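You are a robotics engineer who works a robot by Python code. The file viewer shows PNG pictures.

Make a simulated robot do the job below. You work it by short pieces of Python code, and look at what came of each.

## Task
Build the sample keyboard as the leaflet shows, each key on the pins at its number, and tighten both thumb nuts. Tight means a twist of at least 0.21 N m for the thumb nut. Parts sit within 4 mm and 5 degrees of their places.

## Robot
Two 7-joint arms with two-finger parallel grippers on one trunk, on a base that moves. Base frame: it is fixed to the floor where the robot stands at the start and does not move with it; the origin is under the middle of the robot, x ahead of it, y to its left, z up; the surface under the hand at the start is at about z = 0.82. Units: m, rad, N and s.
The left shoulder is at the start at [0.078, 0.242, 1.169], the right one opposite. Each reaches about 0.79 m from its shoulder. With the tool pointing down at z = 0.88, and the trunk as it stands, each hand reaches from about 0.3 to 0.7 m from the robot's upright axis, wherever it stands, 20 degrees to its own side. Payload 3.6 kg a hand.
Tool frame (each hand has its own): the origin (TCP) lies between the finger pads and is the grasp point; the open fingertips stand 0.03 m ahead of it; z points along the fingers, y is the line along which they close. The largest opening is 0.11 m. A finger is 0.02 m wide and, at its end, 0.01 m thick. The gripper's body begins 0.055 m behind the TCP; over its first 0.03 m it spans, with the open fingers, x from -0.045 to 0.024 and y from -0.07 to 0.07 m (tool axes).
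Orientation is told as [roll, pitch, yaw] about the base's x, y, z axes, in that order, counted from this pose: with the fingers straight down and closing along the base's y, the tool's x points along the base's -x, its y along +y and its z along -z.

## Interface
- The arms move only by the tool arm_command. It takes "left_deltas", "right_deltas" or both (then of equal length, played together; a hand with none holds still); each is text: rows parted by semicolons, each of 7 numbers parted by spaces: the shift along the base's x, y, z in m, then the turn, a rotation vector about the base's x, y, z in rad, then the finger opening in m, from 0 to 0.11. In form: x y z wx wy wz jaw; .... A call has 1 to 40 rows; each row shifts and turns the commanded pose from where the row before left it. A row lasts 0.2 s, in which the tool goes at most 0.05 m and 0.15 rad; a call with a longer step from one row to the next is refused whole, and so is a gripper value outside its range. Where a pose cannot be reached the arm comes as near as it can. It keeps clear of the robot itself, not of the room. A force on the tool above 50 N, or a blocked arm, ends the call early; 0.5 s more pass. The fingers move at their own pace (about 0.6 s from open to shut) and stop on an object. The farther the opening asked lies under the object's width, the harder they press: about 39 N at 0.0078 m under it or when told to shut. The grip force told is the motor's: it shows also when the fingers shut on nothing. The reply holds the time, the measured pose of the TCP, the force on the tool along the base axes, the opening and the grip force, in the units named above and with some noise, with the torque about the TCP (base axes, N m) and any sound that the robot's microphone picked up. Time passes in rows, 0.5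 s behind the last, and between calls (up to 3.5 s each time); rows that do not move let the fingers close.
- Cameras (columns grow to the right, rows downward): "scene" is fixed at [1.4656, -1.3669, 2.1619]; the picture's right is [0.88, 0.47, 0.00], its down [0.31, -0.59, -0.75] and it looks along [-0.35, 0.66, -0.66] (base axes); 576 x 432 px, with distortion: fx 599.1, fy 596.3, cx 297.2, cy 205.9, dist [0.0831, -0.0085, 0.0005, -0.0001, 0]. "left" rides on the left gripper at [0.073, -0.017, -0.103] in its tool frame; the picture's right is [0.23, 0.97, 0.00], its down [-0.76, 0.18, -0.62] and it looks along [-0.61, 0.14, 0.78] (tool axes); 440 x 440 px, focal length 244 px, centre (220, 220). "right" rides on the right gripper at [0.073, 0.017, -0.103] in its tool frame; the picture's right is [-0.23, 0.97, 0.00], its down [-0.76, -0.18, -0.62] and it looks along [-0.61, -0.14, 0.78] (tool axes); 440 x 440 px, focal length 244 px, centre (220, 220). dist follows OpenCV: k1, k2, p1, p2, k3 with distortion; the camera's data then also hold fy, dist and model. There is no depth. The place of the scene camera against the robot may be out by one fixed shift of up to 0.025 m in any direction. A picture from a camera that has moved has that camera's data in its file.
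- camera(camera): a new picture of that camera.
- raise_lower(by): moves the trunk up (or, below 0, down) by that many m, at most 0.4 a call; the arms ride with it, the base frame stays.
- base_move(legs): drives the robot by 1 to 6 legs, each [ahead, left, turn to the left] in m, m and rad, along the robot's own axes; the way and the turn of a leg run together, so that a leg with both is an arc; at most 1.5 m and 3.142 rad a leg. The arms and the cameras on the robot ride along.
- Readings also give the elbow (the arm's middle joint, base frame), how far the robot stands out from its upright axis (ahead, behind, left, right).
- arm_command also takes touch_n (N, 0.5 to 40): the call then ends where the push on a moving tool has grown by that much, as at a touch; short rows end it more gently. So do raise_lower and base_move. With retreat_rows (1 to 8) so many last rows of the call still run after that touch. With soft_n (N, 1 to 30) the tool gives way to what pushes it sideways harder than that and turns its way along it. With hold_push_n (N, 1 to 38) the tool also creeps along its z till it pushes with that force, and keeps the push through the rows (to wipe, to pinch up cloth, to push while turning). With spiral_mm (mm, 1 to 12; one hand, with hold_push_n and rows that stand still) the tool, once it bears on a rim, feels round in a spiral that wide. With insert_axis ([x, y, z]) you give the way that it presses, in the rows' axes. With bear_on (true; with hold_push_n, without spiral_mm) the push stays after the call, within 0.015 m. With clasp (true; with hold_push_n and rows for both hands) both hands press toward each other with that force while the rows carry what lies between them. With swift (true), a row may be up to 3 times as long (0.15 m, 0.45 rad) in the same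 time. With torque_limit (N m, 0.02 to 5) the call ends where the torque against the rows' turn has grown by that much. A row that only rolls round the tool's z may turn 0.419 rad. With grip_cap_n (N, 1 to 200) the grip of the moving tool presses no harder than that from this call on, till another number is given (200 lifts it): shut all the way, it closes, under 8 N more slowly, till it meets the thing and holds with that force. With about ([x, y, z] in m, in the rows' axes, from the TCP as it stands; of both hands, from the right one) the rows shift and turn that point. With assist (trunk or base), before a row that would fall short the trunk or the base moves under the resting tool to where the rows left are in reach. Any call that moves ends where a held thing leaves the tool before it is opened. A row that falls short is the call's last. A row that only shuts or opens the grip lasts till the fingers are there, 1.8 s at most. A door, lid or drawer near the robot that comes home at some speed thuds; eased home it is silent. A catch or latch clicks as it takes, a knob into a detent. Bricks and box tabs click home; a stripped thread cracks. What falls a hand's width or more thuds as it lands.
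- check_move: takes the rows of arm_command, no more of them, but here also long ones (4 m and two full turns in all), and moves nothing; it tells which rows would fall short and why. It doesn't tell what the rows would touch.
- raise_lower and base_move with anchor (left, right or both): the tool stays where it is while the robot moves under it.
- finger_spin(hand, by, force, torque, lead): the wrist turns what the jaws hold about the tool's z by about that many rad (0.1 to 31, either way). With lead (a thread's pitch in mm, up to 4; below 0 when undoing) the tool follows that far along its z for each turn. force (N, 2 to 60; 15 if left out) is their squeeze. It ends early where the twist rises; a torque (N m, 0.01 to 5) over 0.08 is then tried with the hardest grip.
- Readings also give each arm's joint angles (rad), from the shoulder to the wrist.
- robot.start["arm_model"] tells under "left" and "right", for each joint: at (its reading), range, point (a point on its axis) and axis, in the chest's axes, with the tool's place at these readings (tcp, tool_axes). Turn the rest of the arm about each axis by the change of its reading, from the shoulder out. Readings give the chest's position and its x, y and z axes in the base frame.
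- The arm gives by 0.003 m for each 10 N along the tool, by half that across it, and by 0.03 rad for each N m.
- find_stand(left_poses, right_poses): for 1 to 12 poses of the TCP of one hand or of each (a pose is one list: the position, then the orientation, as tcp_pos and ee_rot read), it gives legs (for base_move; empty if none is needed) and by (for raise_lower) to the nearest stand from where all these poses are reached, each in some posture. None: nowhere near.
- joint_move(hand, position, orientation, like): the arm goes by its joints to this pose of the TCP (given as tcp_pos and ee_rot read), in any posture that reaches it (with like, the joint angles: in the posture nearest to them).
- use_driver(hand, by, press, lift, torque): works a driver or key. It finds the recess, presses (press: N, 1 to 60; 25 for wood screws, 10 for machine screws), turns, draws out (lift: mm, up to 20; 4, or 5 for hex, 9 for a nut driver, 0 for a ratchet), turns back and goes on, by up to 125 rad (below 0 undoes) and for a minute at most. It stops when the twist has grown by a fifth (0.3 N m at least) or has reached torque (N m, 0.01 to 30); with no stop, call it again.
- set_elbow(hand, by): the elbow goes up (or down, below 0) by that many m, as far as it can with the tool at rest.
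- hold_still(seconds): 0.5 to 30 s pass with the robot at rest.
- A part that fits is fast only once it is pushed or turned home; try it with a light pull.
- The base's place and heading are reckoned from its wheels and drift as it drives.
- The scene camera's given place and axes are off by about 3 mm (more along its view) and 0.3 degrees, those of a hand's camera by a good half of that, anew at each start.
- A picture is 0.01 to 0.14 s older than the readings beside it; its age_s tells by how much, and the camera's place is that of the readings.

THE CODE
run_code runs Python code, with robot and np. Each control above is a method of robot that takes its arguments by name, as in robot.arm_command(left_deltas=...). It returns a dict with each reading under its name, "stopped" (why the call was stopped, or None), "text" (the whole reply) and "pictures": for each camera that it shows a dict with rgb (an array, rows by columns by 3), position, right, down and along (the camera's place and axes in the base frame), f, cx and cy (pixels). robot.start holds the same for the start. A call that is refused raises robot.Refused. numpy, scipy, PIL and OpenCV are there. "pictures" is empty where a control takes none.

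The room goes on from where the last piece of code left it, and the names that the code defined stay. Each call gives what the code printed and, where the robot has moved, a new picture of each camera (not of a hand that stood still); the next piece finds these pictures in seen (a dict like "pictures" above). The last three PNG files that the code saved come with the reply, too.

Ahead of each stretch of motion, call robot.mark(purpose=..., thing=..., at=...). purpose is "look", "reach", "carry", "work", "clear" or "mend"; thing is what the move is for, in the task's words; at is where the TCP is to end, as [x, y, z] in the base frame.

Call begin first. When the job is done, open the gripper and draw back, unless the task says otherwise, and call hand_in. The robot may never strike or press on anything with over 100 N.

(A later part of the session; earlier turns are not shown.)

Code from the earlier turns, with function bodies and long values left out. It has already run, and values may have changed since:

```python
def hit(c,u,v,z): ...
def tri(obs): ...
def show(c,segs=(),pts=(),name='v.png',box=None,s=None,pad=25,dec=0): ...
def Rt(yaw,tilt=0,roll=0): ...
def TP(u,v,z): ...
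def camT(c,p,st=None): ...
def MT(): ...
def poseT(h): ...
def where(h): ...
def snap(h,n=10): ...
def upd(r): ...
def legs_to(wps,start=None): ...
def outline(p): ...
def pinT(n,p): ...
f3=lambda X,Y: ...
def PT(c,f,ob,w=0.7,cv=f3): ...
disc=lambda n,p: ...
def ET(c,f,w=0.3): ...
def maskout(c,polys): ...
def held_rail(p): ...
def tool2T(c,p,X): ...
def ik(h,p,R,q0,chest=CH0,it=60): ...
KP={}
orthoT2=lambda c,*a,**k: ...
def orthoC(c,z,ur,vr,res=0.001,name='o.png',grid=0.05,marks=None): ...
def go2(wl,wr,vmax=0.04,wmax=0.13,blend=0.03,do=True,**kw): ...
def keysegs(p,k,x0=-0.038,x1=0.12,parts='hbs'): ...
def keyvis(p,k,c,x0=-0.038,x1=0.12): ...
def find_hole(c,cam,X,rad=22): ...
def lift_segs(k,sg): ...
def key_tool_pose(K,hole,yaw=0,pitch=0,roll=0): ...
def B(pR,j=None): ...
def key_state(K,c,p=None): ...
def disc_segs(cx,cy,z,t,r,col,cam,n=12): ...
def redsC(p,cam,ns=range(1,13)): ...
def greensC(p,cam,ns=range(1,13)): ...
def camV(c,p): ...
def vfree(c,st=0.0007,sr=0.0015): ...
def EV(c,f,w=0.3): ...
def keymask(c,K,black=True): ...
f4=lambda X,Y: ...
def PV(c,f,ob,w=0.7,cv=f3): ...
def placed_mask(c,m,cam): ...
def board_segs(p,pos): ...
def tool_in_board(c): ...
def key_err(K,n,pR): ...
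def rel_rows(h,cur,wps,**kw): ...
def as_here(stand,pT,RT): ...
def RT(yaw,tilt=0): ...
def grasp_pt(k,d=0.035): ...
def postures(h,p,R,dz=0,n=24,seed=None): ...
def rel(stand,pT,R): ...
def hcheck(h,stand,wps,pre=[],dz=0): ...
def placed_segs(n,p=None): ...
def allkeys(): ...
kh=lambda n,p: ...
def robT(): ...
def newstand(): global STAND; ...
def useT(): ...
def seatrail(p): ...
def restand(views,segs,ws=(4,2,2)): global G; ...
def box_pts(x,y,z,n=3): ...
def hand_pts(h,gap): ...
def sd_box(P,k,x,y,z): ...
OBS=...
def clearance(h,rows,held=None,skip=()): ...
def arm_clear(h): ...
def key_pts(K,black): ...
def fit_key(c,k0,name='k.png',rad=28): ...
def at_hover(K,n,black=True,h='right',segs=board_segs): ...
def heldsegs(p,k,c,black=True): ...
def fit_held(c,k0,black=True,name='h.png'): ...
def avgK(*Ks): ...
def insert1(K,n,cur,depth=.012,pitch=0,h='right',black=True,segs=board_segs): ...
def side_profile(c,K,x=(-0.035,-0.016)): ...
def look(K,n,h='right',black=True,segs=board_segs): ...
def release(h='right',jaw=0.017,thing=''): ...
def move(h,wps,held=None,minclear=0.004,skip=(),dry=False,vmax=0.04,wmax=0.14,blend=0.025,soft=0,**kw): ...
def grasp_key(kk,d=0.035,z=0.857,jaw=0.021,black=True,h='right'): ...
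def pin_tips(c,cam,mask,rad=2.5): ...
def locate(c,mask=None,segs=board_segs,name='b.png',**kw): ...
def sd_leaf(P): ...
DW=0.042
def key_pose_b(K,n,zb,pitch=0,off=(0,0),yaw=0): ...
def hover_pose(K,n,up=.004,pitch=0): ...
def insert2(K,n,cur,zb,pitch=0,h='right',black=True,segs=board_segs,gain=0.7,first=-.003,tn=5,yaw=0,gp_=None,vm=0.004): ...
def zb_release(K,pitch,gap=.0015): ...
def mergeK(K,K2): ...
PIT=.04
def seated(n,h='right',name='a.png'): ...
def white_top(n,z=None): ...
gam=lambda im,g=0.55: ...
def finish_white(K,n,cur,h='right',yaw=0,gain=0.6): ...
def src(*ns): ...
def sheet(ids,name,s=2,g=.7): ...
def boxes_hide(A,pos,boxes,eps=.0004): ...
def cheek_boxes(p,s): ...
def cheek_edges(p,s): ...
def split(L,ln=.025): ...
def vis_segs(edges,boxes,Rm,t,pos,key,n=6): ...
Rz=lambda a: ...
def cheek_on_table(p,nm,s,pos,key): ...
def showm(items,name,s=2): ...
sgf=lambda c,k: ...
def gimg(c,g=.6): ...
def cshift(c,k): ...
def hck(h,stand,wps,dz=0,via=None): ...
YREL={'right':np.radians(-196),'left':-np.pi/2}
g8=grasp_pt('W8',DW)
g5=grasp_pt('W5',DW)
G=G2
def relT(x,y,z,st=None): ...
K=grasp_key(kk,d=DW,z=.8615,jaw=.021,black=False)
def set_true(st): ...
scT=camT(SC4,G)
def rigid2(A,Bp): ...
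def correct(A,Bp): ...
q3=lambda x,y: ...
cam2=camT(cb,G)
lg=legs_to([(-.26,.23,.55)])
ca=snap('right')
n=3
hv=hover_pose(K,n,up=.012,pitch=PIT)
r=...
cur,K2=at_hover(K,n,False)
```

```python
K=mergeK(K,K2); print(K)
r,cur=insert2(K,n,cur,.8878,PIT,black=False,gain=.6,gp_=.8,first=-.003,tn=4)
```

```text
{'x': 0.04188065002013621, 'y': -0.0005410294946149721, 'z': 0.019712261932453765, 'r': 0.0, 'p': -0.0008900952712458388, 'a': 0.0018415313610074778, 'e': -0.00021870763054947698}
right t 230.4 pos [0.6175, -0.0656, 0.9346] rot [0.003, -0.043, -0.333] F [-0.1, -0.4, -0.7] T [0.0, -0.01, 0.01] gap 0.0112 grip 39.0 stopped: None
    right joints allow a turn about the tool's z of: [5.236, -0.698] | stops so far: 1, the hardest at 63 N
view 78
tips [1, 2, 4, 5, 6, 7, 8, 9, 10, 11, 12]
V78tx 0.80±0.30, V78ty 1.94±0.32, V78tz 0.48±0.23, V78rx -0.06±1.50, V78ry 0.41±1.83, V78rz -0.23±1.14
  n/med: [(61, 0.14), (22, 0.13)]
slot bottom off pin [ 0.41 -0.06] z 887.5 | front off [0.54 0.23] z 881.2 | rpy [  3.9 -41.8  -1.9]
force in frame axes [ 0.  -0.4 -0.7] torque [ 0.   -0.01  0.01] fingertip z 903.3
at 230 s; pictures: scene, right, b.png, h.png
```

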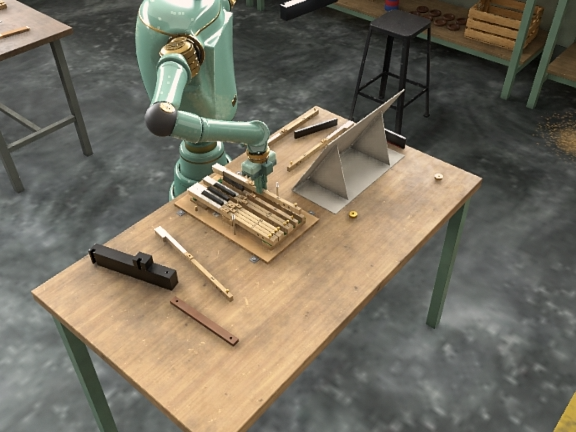

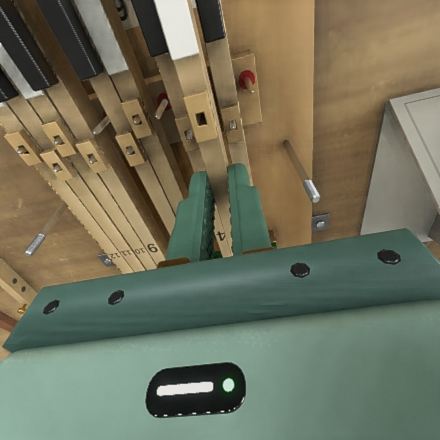

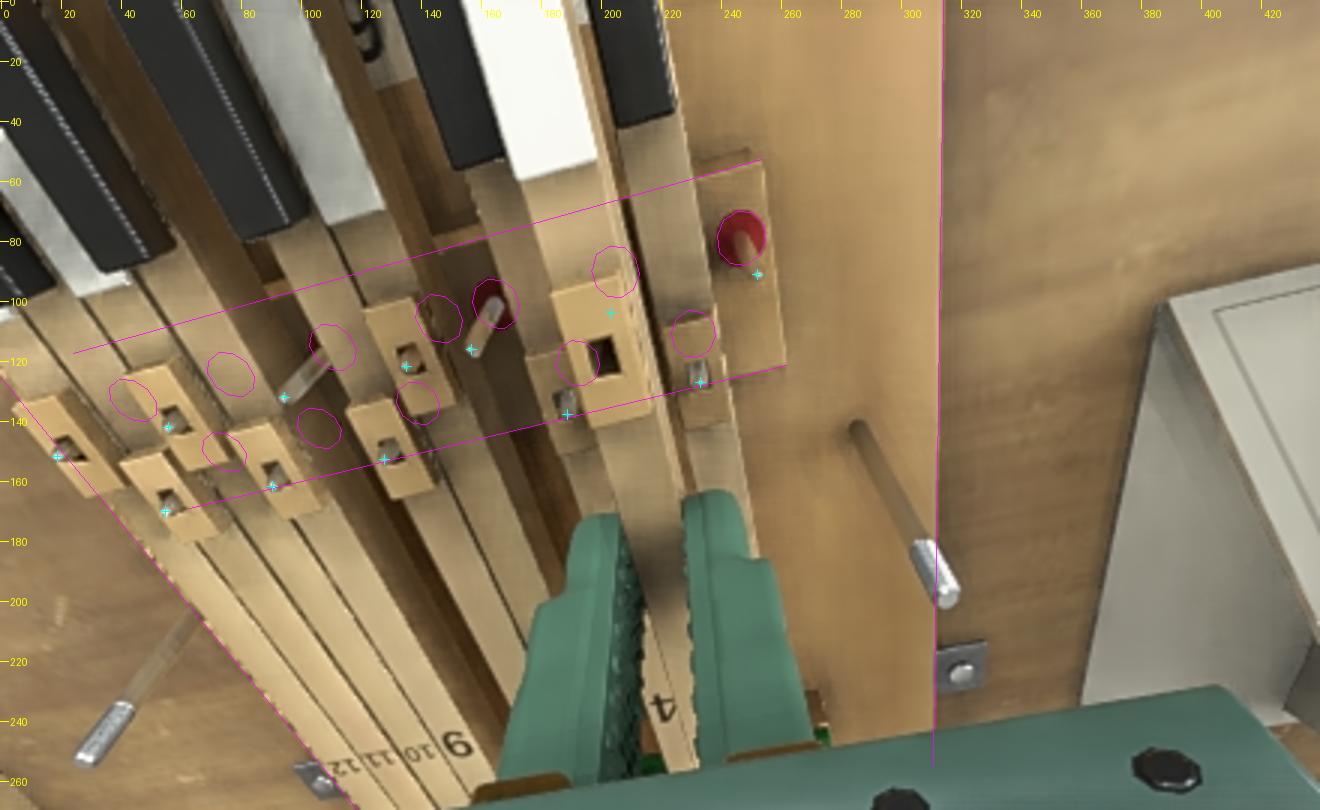

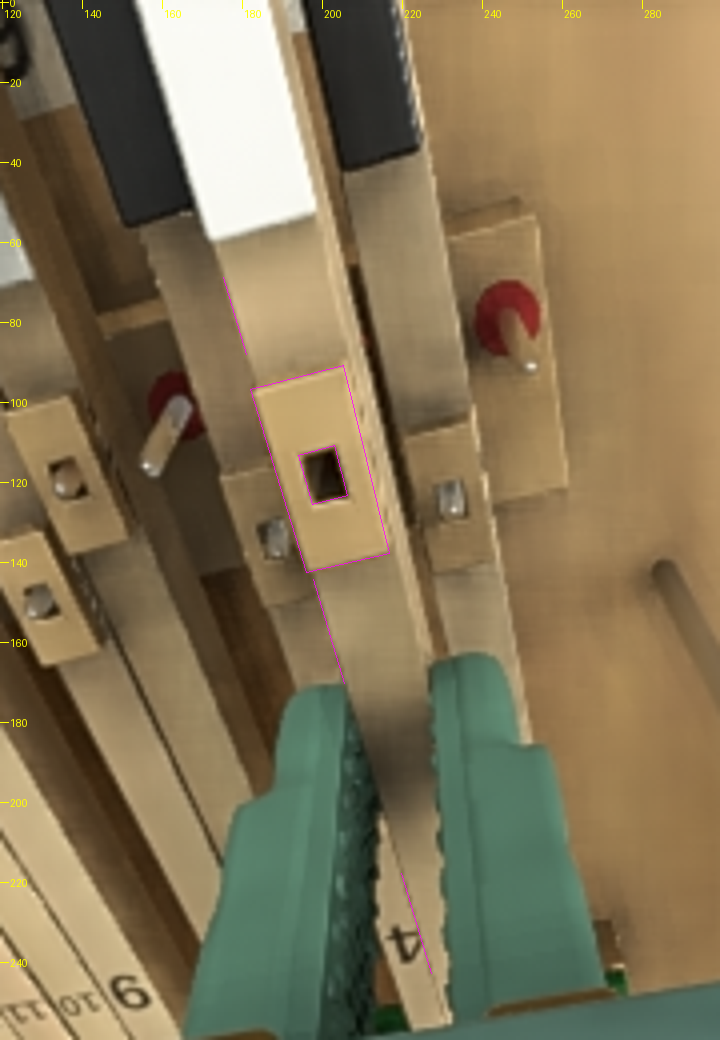

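```python
r,cur=insert2(K,n,cur,.876,PIT,black=False,gain=.5,gp_=.7,first=0,tn=6,vm=.003)
```

```text
right t 231.8 pos [0.6181, -0.0664, 0.9237] rot [0.003, -0.043, -0.333] F [0.2, 0.0, 0.3] T [-0.01, 0.01, -0.01] gap 0.0112 grip 39.0 stopped: None
    right joints allow a turn about the tool's z of: [5.236, -0.698] | stops so far: 1, the hardest at 63 N
view 79
tips [1, 2, 4, 5, 6, 7, 8, 9, 10, 11, 12]
V79tx 0.54±0.28, V79ty 2.99±0.29, V79tz 0.73±0.21, V79rx 0.50±1.45, V79ry 0.13±1.85, V79rz -0.93±1.16
  n/med: [(55, 0.15), (22, 0.19)]
slot bottom off pin [ 0.72 -0.29] z 876.7 | front off [0.88 0.02] z 870.2 | rpy [  2.4 -43.3  -2. ]
force in frame axes [0.2 0.1 0.3] torque [-0.01  0.01 -0.01] fingertip z 892.6
at 232 s; pictures: scene, right, b.png, h.png
```

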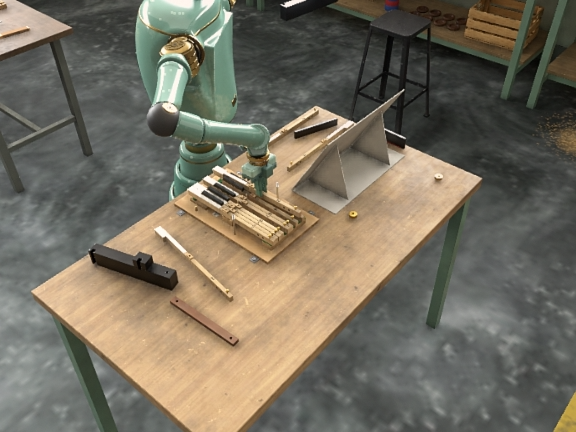

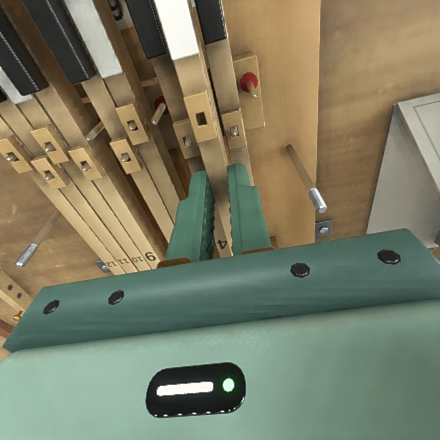

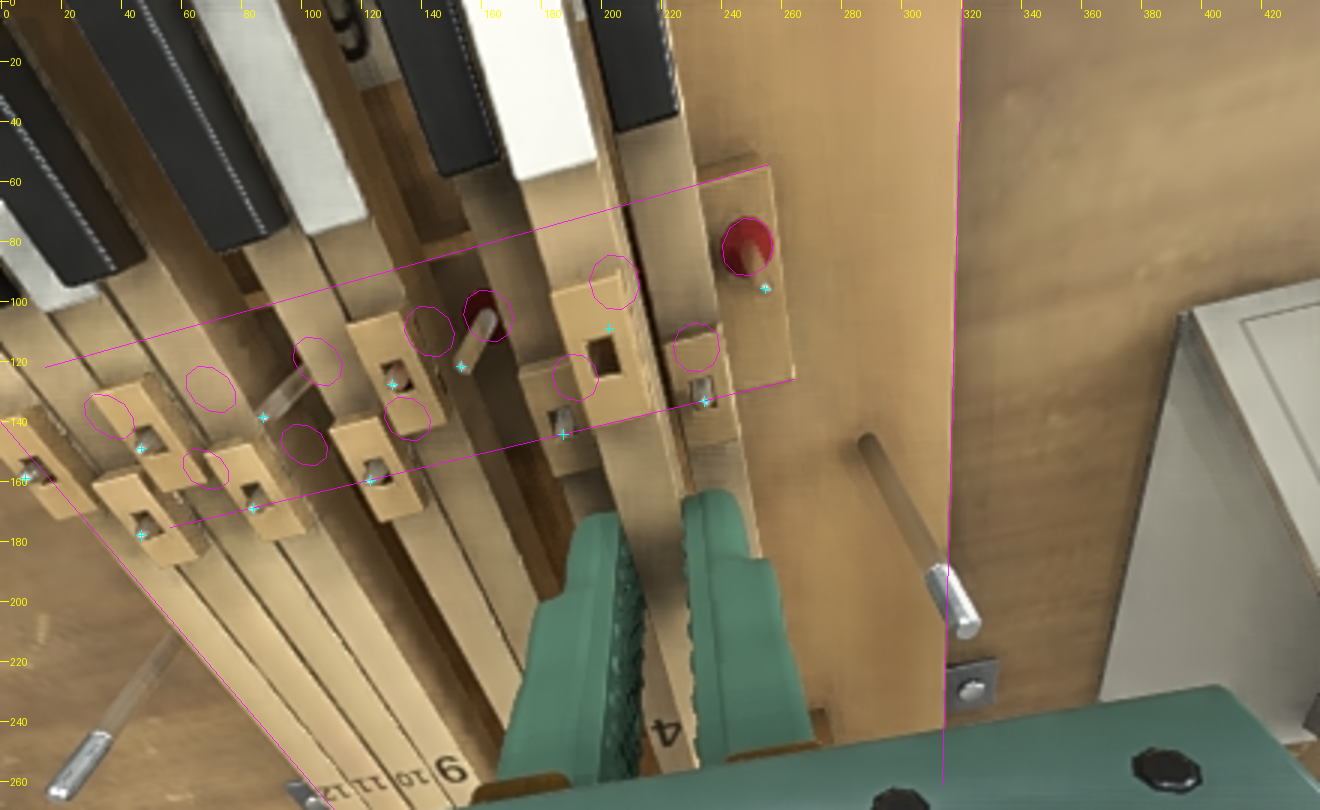

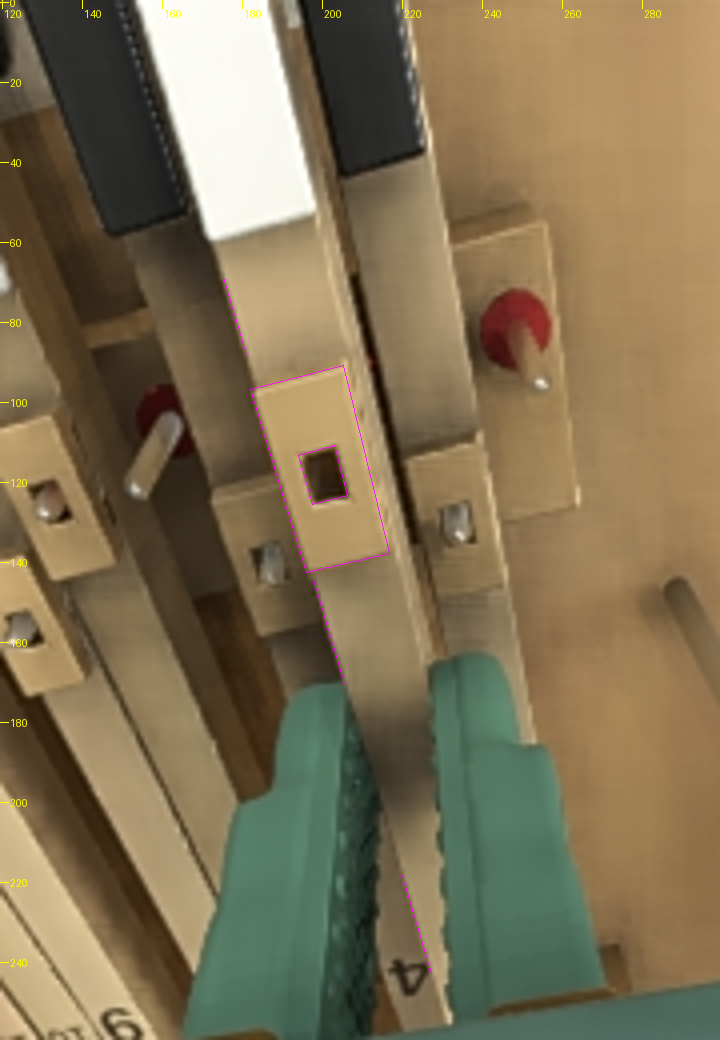

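```python
ok,cur=finish_white(K,n,cur)
if ok: p=release(thing='white key 3',jaw=.016); seated(n)
```

```text
right t 233.5 pos [0.6182, -0.0656, 0.9073] rot [-0.002, -0.036, -0.327] F [-1.2, -2.5, -0.3] T [-0.12, 0.04, 0.09] gap 0.0112 grip 39.5 stopped: None
    right joints allow a turn about the tool's z of: [5.236, -0.698] | stops so far: 1, the hardest at 63 N
view 80
tips [1, 2, 4, 5, 6, 7, 8, 9, 10, 11]
V80tx 0.07±0.25, V80ty 1.23±0.26, V80tz -0.90±0.19, V80rx -0.07±1.42, V80ry 0.23±1.83, V80rz -0.85±1.16
  n/med: [(57, 0.19), (20, 0.12)]
slot bottom off pin [ 0.97 -0.32] z 861.5 | front off [ 1.07 -0.93] z 856.0 | rpy [ -0.6 -36.3   4.1]
force in frame axes [-0.3 -2.8 -0.3] torque [-0.13 -0.    0.09] fingertip z 877.1
h_x 41.79±0.11, h_y -0.42±0.08, h_z 19.95±0.37, h_a 2.35±1.78, h_e 0.04±0.10
  n/med: [(108, 0.08)]
ok to release: True
gap 0.0163 F [0.3, 0.2, 0.3]
view 81
tips [1, 2, 3, 4, 5, 6, 7, 8, 9, 10, 11]
V81tx 0.49±0.25, V81ty 1.66±0.26, V81tz -1.08±0.20, V81rx -0.11±1.42, V81ry -0.14±1.84, V81rz -0.63±1.17
  n/med: [(54, 0.18), (22, 0.15)]
su_ 0.09±0.14, sv_ 0.57±0.10, sz_ 883.12±0.55
  n/med: [(100, 0.32)]
at 234 s; pictures: scene, right, h.png, a.png, s.png
```

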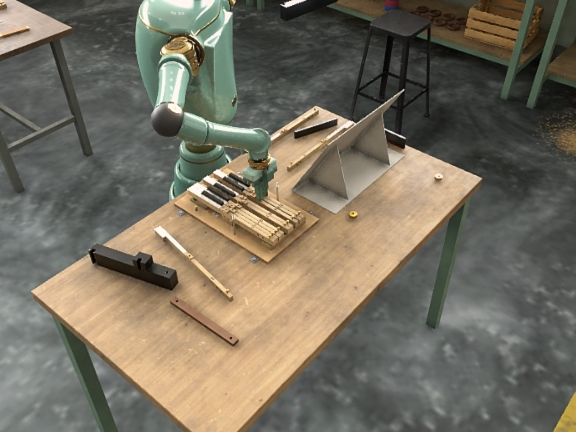

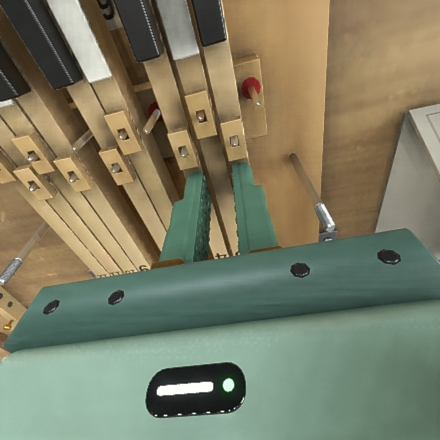

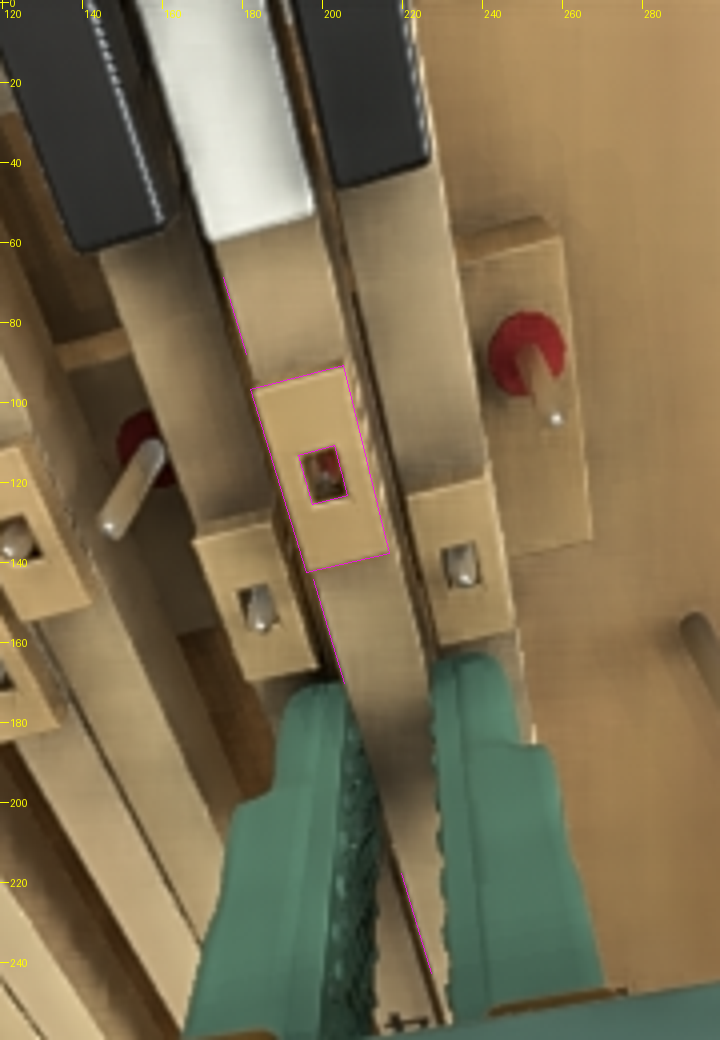

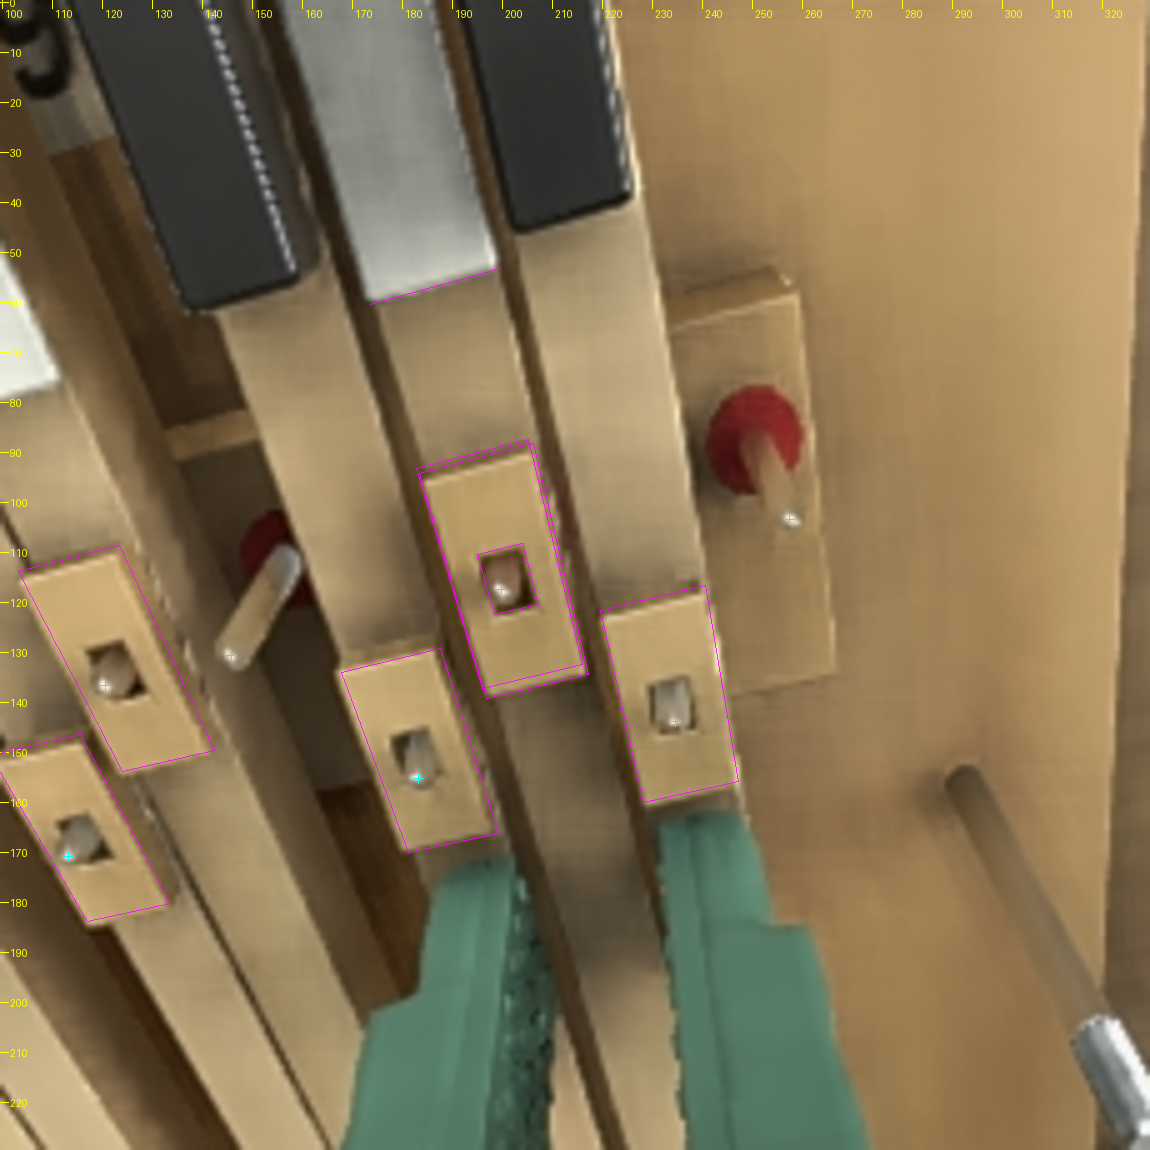

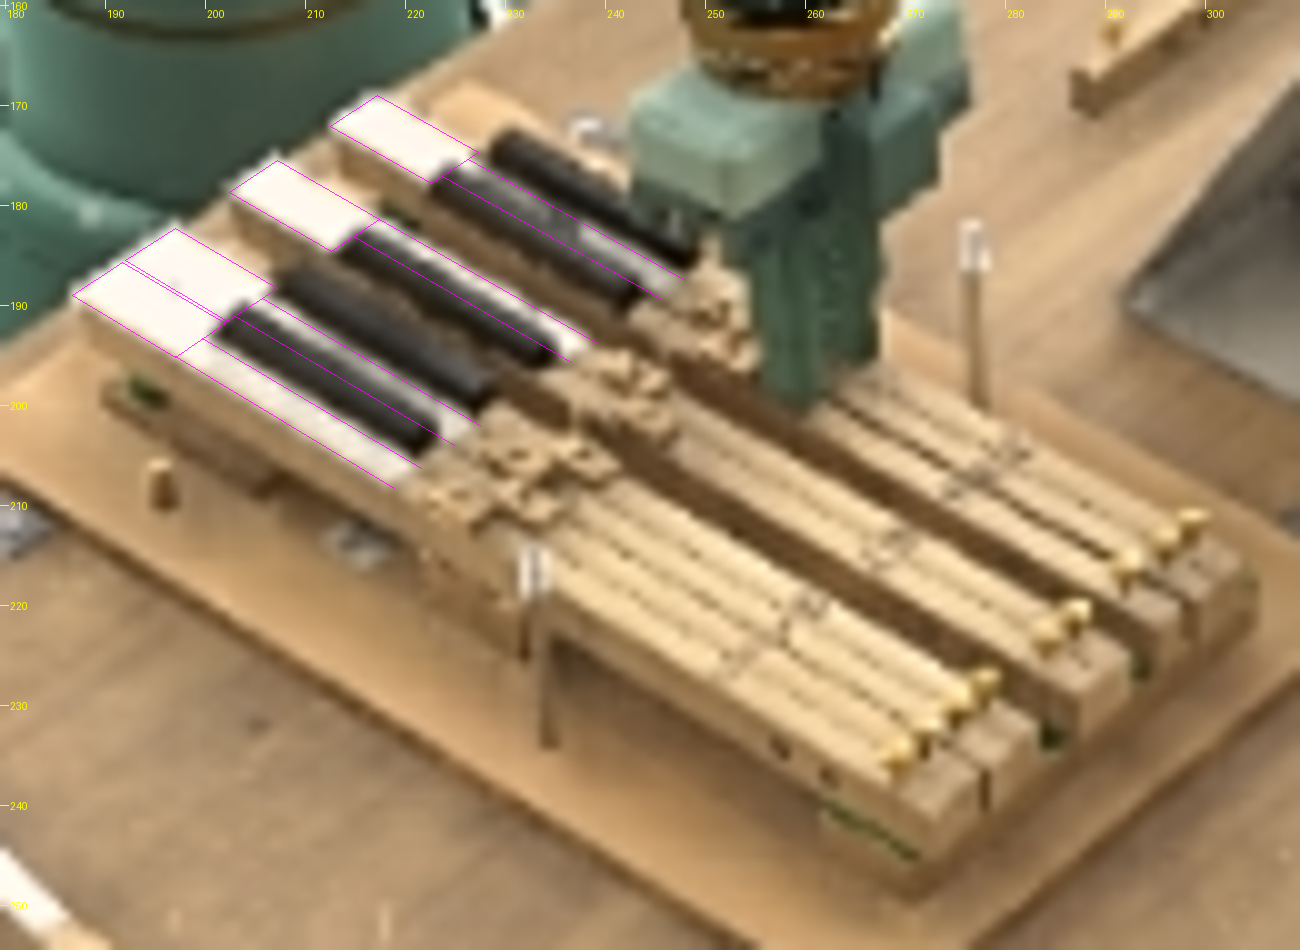

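```python
robot.mark(purpose='reach',thing='white key 5',at=TP(g5[0],g5[1],.8615).tolist())
k={**KP['W5'],'x0':-.021}
r=move('right',[(TP(p[0],p[1],.965),Rt(0),.018),(TP(g5[0]-.01,g5[1]-.03,.955),Rt(k['a']),.028),(TP(g5[0],g5[1],.93),None,.028),(TP(g5[0],g5[1],.892),None,.028)],skip=('pins','keys'),blend=.015)
if r: where('right'); c=snap('right'); kk=fit_key(c,k)
```

```text
16 rows: every row is in reach
clear(mm,row): {'hand-studL': (22, 3)}
right t 238.1 pos [0.6743, 0.3148, 0.8907] rot [0.002, -0.001, -1.906] F [-0.2, -0.6, -0.2] T [0.02, 0.03, 0.0] gap 0.028 grip 0.0 stopped: None
    right joints allow a turn about the tool's z of: [3.491, -2.793] | stops so far: 1, the hardest at 63 N
elbow [0.2  0.15 1.16] arm axis to leaflet 0.196 q [1.384, 0.311, -1.728, 1.48, -2.286, 1.564, -0.257]
right T pos [169.2 422.1 891.6] rpy [    2.9    -0.4 -1573.5]
view 82
k_u 167.53±0.11, k_v 462.79±0.18, k_a -1565.94±1.35, dz -0.67±0.75
  n/med: [(136, 0.08)]
key moved by [-2.9 -2.4] 0.008
at 238 s; pictures: scene, right, k.png
```

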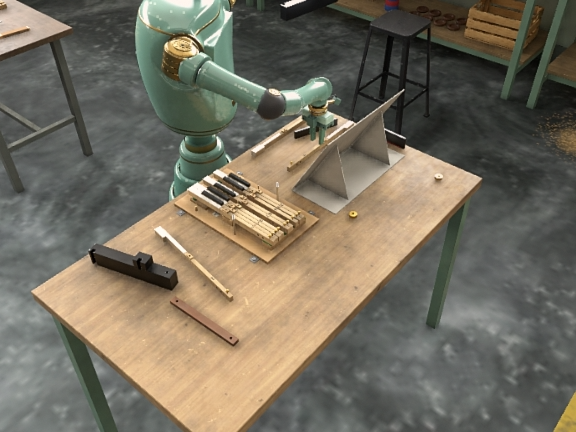

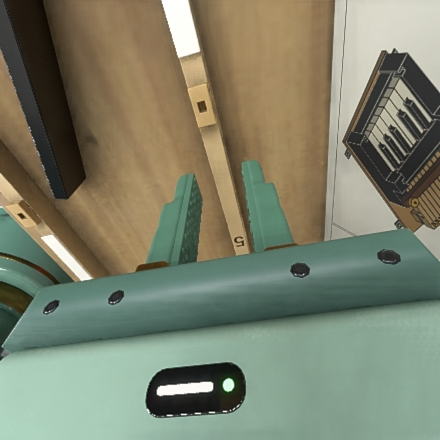

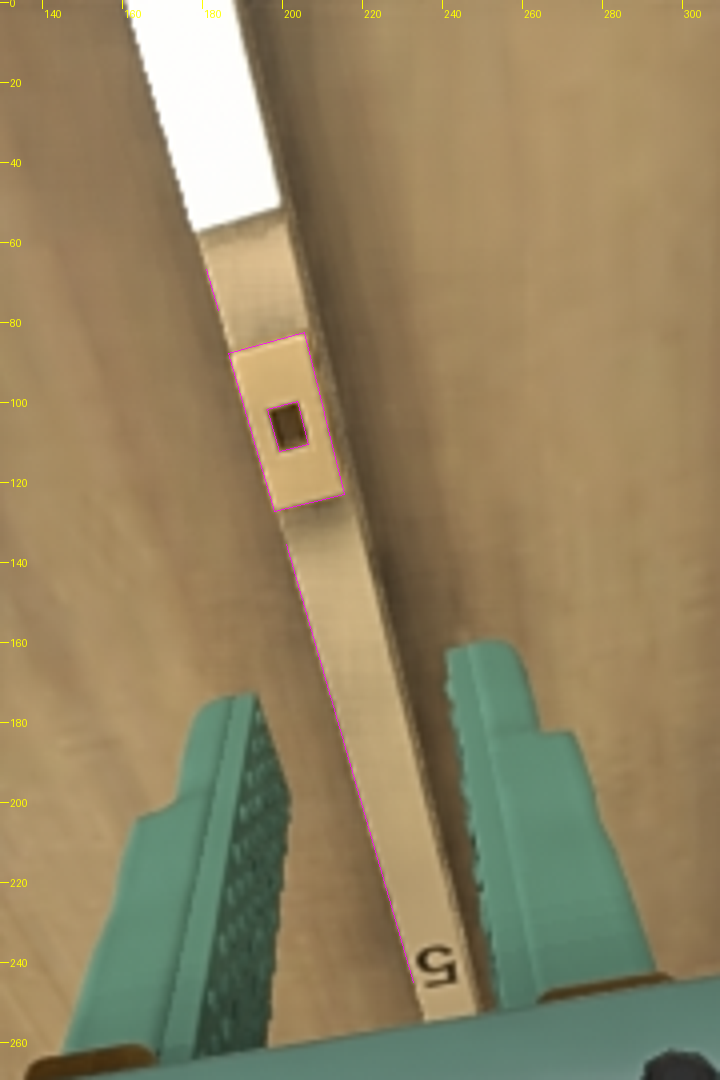

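```python
K=grasp_key(kk,d=DW,z=.8615,jaw=.021,black=False); print(K)
if K:
    n=5; hv=hover_pose(K,n,up=.009,pitch=PIT); hv=(hv[0]-[.0002,.0015,0],hv[1])
    robot.mark(purpose='carry',thing='white key 5',at=TP(hv[0][0],hv[0][1],.907).tolist())
    pg,_=poseT('right')
    r=move('right',[(TP(pg[0],pg[1],.92),None,0),(TP(.19,.25,.98),Rt(-1.25),0),(TP(.24,.08,.985),Rt(-.25),0),(TP(*hv[0][:2],.975),B(hv)[1],0),B(hv,0)],held=key_pts(K,False),soft=.012,blend=.015,skip=('pins','keys'))
    if r: cur,K2=at_hover(K,n,False)
```

```text
right t 239.8 pos [0.6732, 0.3136, 0.8597] rot [0.0, -0.006, -1.894] F [-0.7, -0.4, -0.5] T [0.04, -0.03, -0.02] gap 0.0216 grip 0.1 stopped: None
    right joints allow a turn about the tool's z of: [3.491, -2.793] | stops so far: 1, the hardest at 63 N
right T pos [168.3 421.4 858.8] rpy [    1.5    -3.1 -1563.7]
right t 240.4 pos [0.6737, 0.3138, 0.8599] rot [0.0, -0.006, -1.894] F [-0.8, 0.5, -0.2] T [-0.02, -0.01, 0.0] gap 0.0112 grip 39.2 stopped: None
    right joints allow a turn about the tool's z of: [3.491, -2.793] | stops so far: 1, the hardest at 63 N
view 83
h_x 42.24±0.11, h_y -0.43±0.07, h_z 16.13±0.35, h_a -0.25±1.75, h_e -0.03±0.09
  n/med: [(127, 0.13)]
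{'x': 0.04224222871423586, 'y': -0.0004337890946655417, 'z': 0.01612619926266093, 'r': 0, 'p': np.float64(0.005664172001522028), 'a': -0.0002496539382269985, 'e': -3.140691557434614e-05}
20 rows: every row is in reach
clear(mm,row): {'hand-studL': (40, 14), 'held-studL': (24, 7), 'held-slip': (32, 1), 'held-fall': (48, 1)}
right t 244.7 pos [0.6106, -0.0937, 0.9401] rot [-0.008, -0.042, -0.329] F [0.2, 0.5, -0.4] T [0.0, 0.01, 0.04] gap 0.0112 grip 39.0 stopped: None
    right joints allow a turn about the tool's z of: [5.411, -0.524] | stops so far: 1, the hardest at 63 N
elbow [ 0.09 -0.21  1.24] arm axis to leaflet 0.234 q [1.693, 1.609, -2.028, 2.115, -2.251, 1.414, -2.436]
right T pos [242.6  17.  940.2] rpy [ -5.7 -40.6   2.7]
view 84
h_x 42.10±0.11, h_y -0.15±0.08, h_z 16.41±0.36, h_a 2.78±1.94, h_e -0.14±0.10
  n/med: [(121, 0.24)]
tips [1, 2, 3, 4, 7, 8, 9, 10, 11, 12]
V84tx -0.34±0.27, V84ty 1.20±0.27, V84tz 0.07±0.22, V84rx 0.03±1.15, V84ry -0.03±1.63, V84rz -0.28±1.05
  n/med: [(95, 0.13), (20, 0.16)]
slot bottom off pin [ 2.1  -1.39] z 897.7 | front off [ 2.18 -1.71] z 892.4 | rpy [ -5.6 -34.9   2.1]
at 245 s; pictures: scene, right, a.png, h.png, b.png
```

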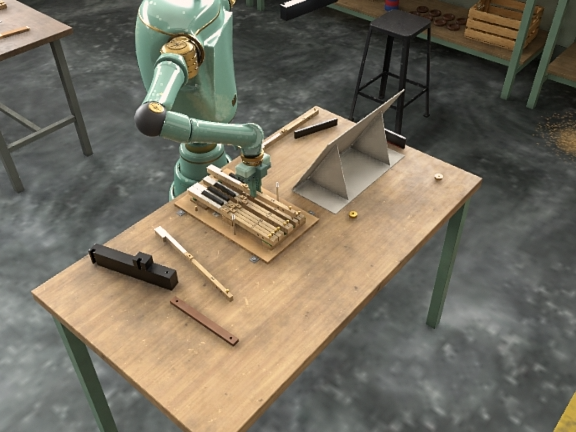

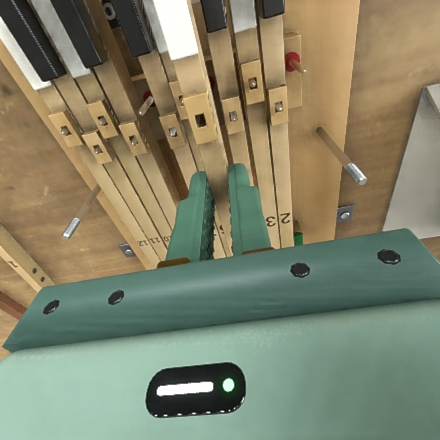

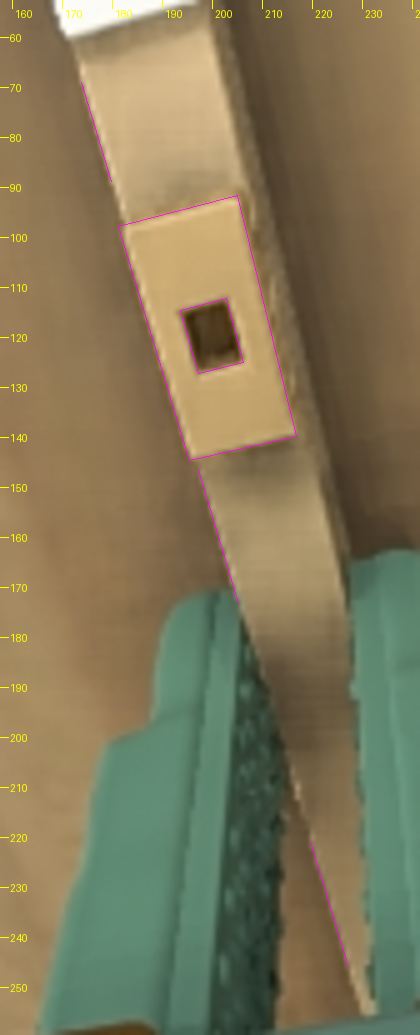

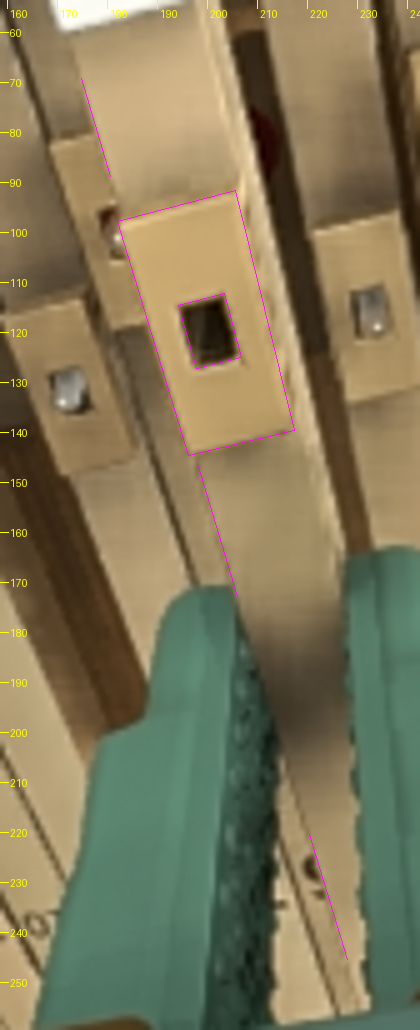

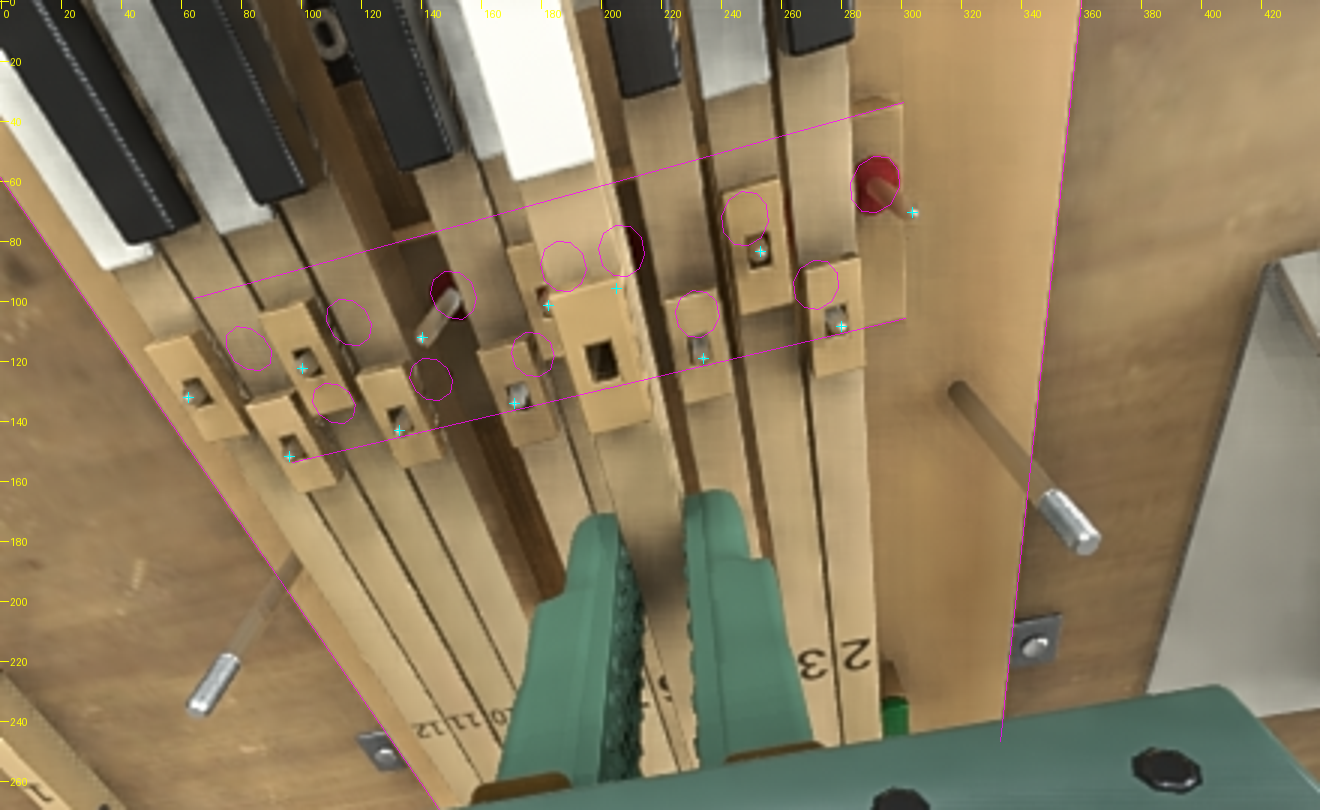

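```python
K=mergeK(K,K2); BIAS=np.array([.0008,-.0005]); print(K)
r,cur=insert2(K,n,cur,.8878,PIT,black=False,gain=.6,gp_=.75,first=-.003,tn=4)
```

```text
{'x': 0.04214450881998107, 'y': -0.00024425996181348506, 'z': 0.016312756524505225, 'r': 0.0, 'p': 0.005664172001522028, 'a': 0.0015502076370638009, 'e': -0.00010184848029322168}
right t 245.7 pos [0.6091, -0.0924, 0.9295] rot [-0.001, -0.049, -0.336] F [0.5, -0.9, -0.6] T [0.01, 0.0, -0.04] gap 0.0112 grip 38.5 stopped: None
    right joints allow a turn about the tool's z of: [5.411, -0.524] | stops so far: 1, the hardest at 63 N
view 85
tips [1, 2, 3, 4, 7, 8, 9, 10, 11, 12]
V85tx -0.57±0.26, V85ty 1.76±0.26, V85tz -0.33±0.21, V85rx 0.18±1.12, V85ry -0.59±1.66, V85rz -0.25±1.10
  n/med: [(80, 0.12), (20, 0.13)]
slot bottom off pin [0.73 0.09] z 886.8 | front off [0.89 0.94] z 880.5 | rpy [ -1.4 -41.7  -5.6]
force in frame axes [ 0.8 -0.7 -0.6] torque [ 0.01  0.   -0.04] fingertip z 899.4
at 246 s; pictures: scene, right, b.png, h.png
```

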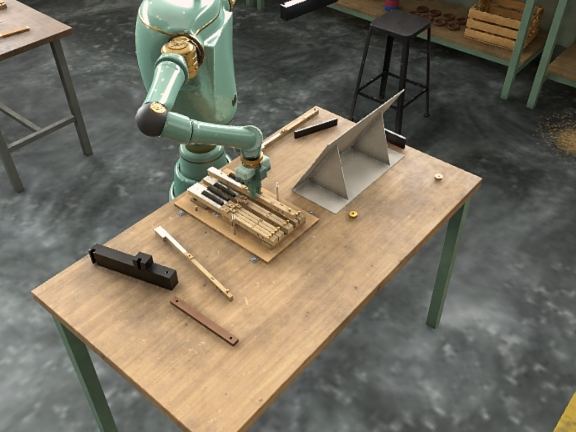

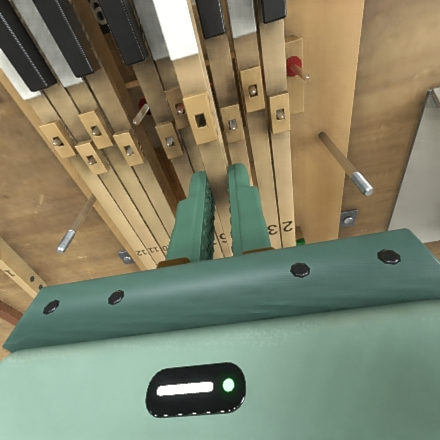

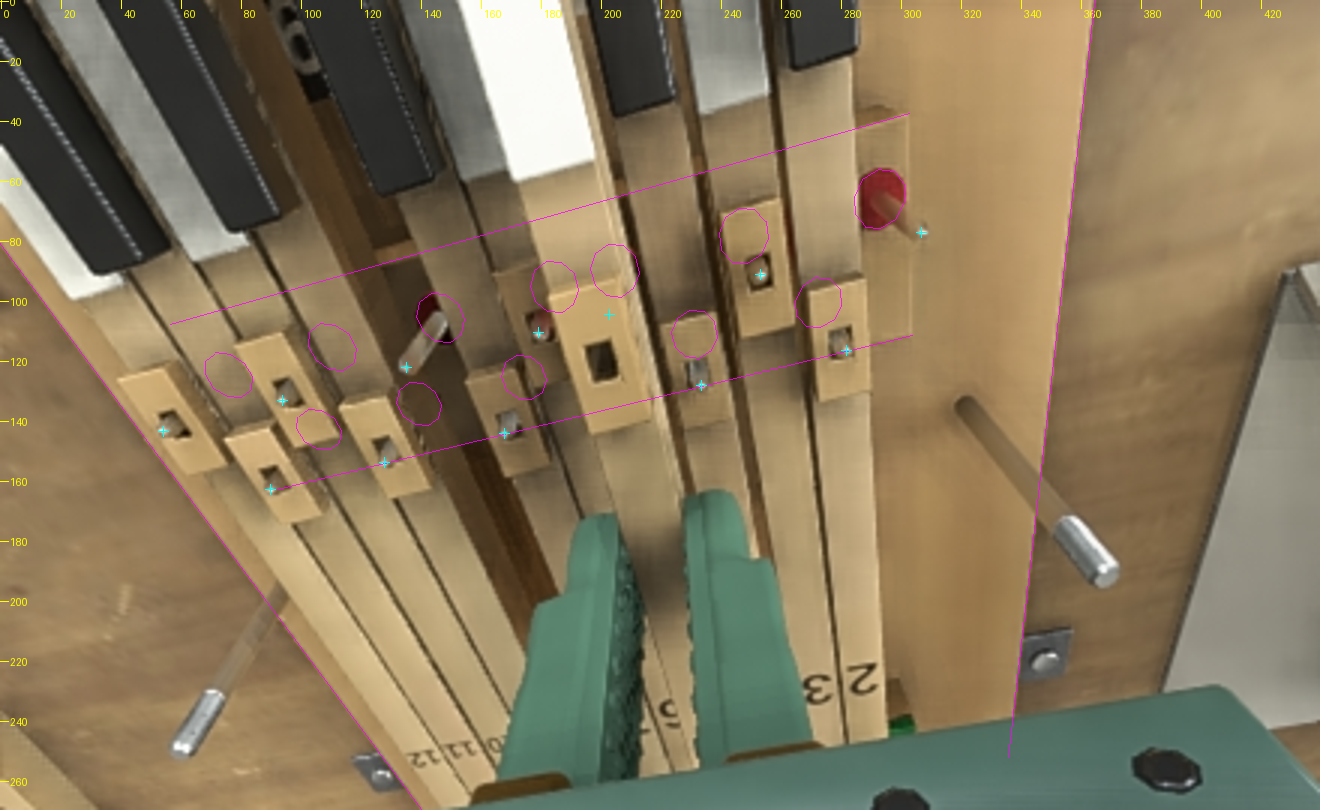

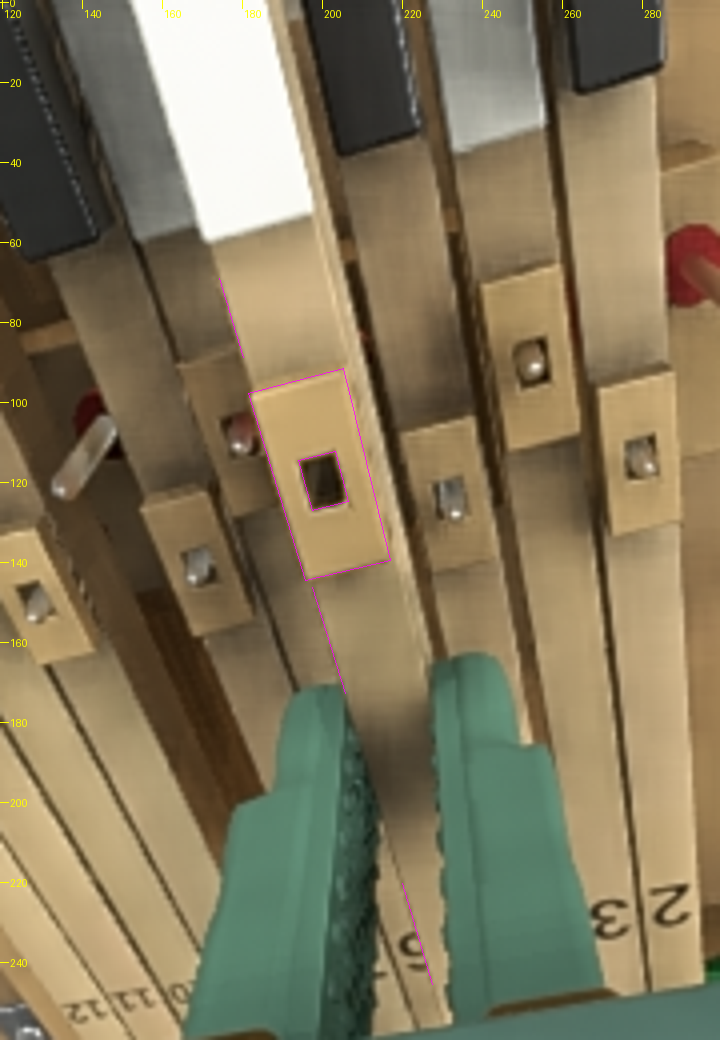

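```python
r,cur=insert2(K,n,cur,.8853,PIT,black=False,gain=.7,gp_=.7,first=0,tn=5,vm=.002)
```

```text
right t 246.6 pos [0.6082, -0.093, 0.9272] rot [-0.001, -0.049, -0.328] F [-0.1, -0.4, -1.2] T [0.0, 0.01, 0.01] gap 0.0112 grip 39.1 stopped: None
    right joints allow a turn about the tool's z of: [5.411, -0.524] | stops so far: 1, the hardest at 63 N
view 86
tips [1, 2, 3, 4, 7, 8, 9, 10, 11, 12]
V86tx 0.36±0.26, V86ty 2.11±0.25, V86tz -1.45±0.21, V86rx -0.74±1.14, V86ry 0.09±1.68, V86rz -0.95±1.10
  n/med: [(77, 0.15), (20, 0.21)]
slot bottom off pin [ 0.77 -0.62] z 884.3 | front off [ 0.88 -1.2 ] z 877.9 | rpy [ -0.5 -42.3   3.9]
force in frame axes [ 0.  -0.4 -1.2] torque [-0.    0.01  0.01] fingertip z 896.9
at 247 s; pictures: scene, b.png, h.png
```

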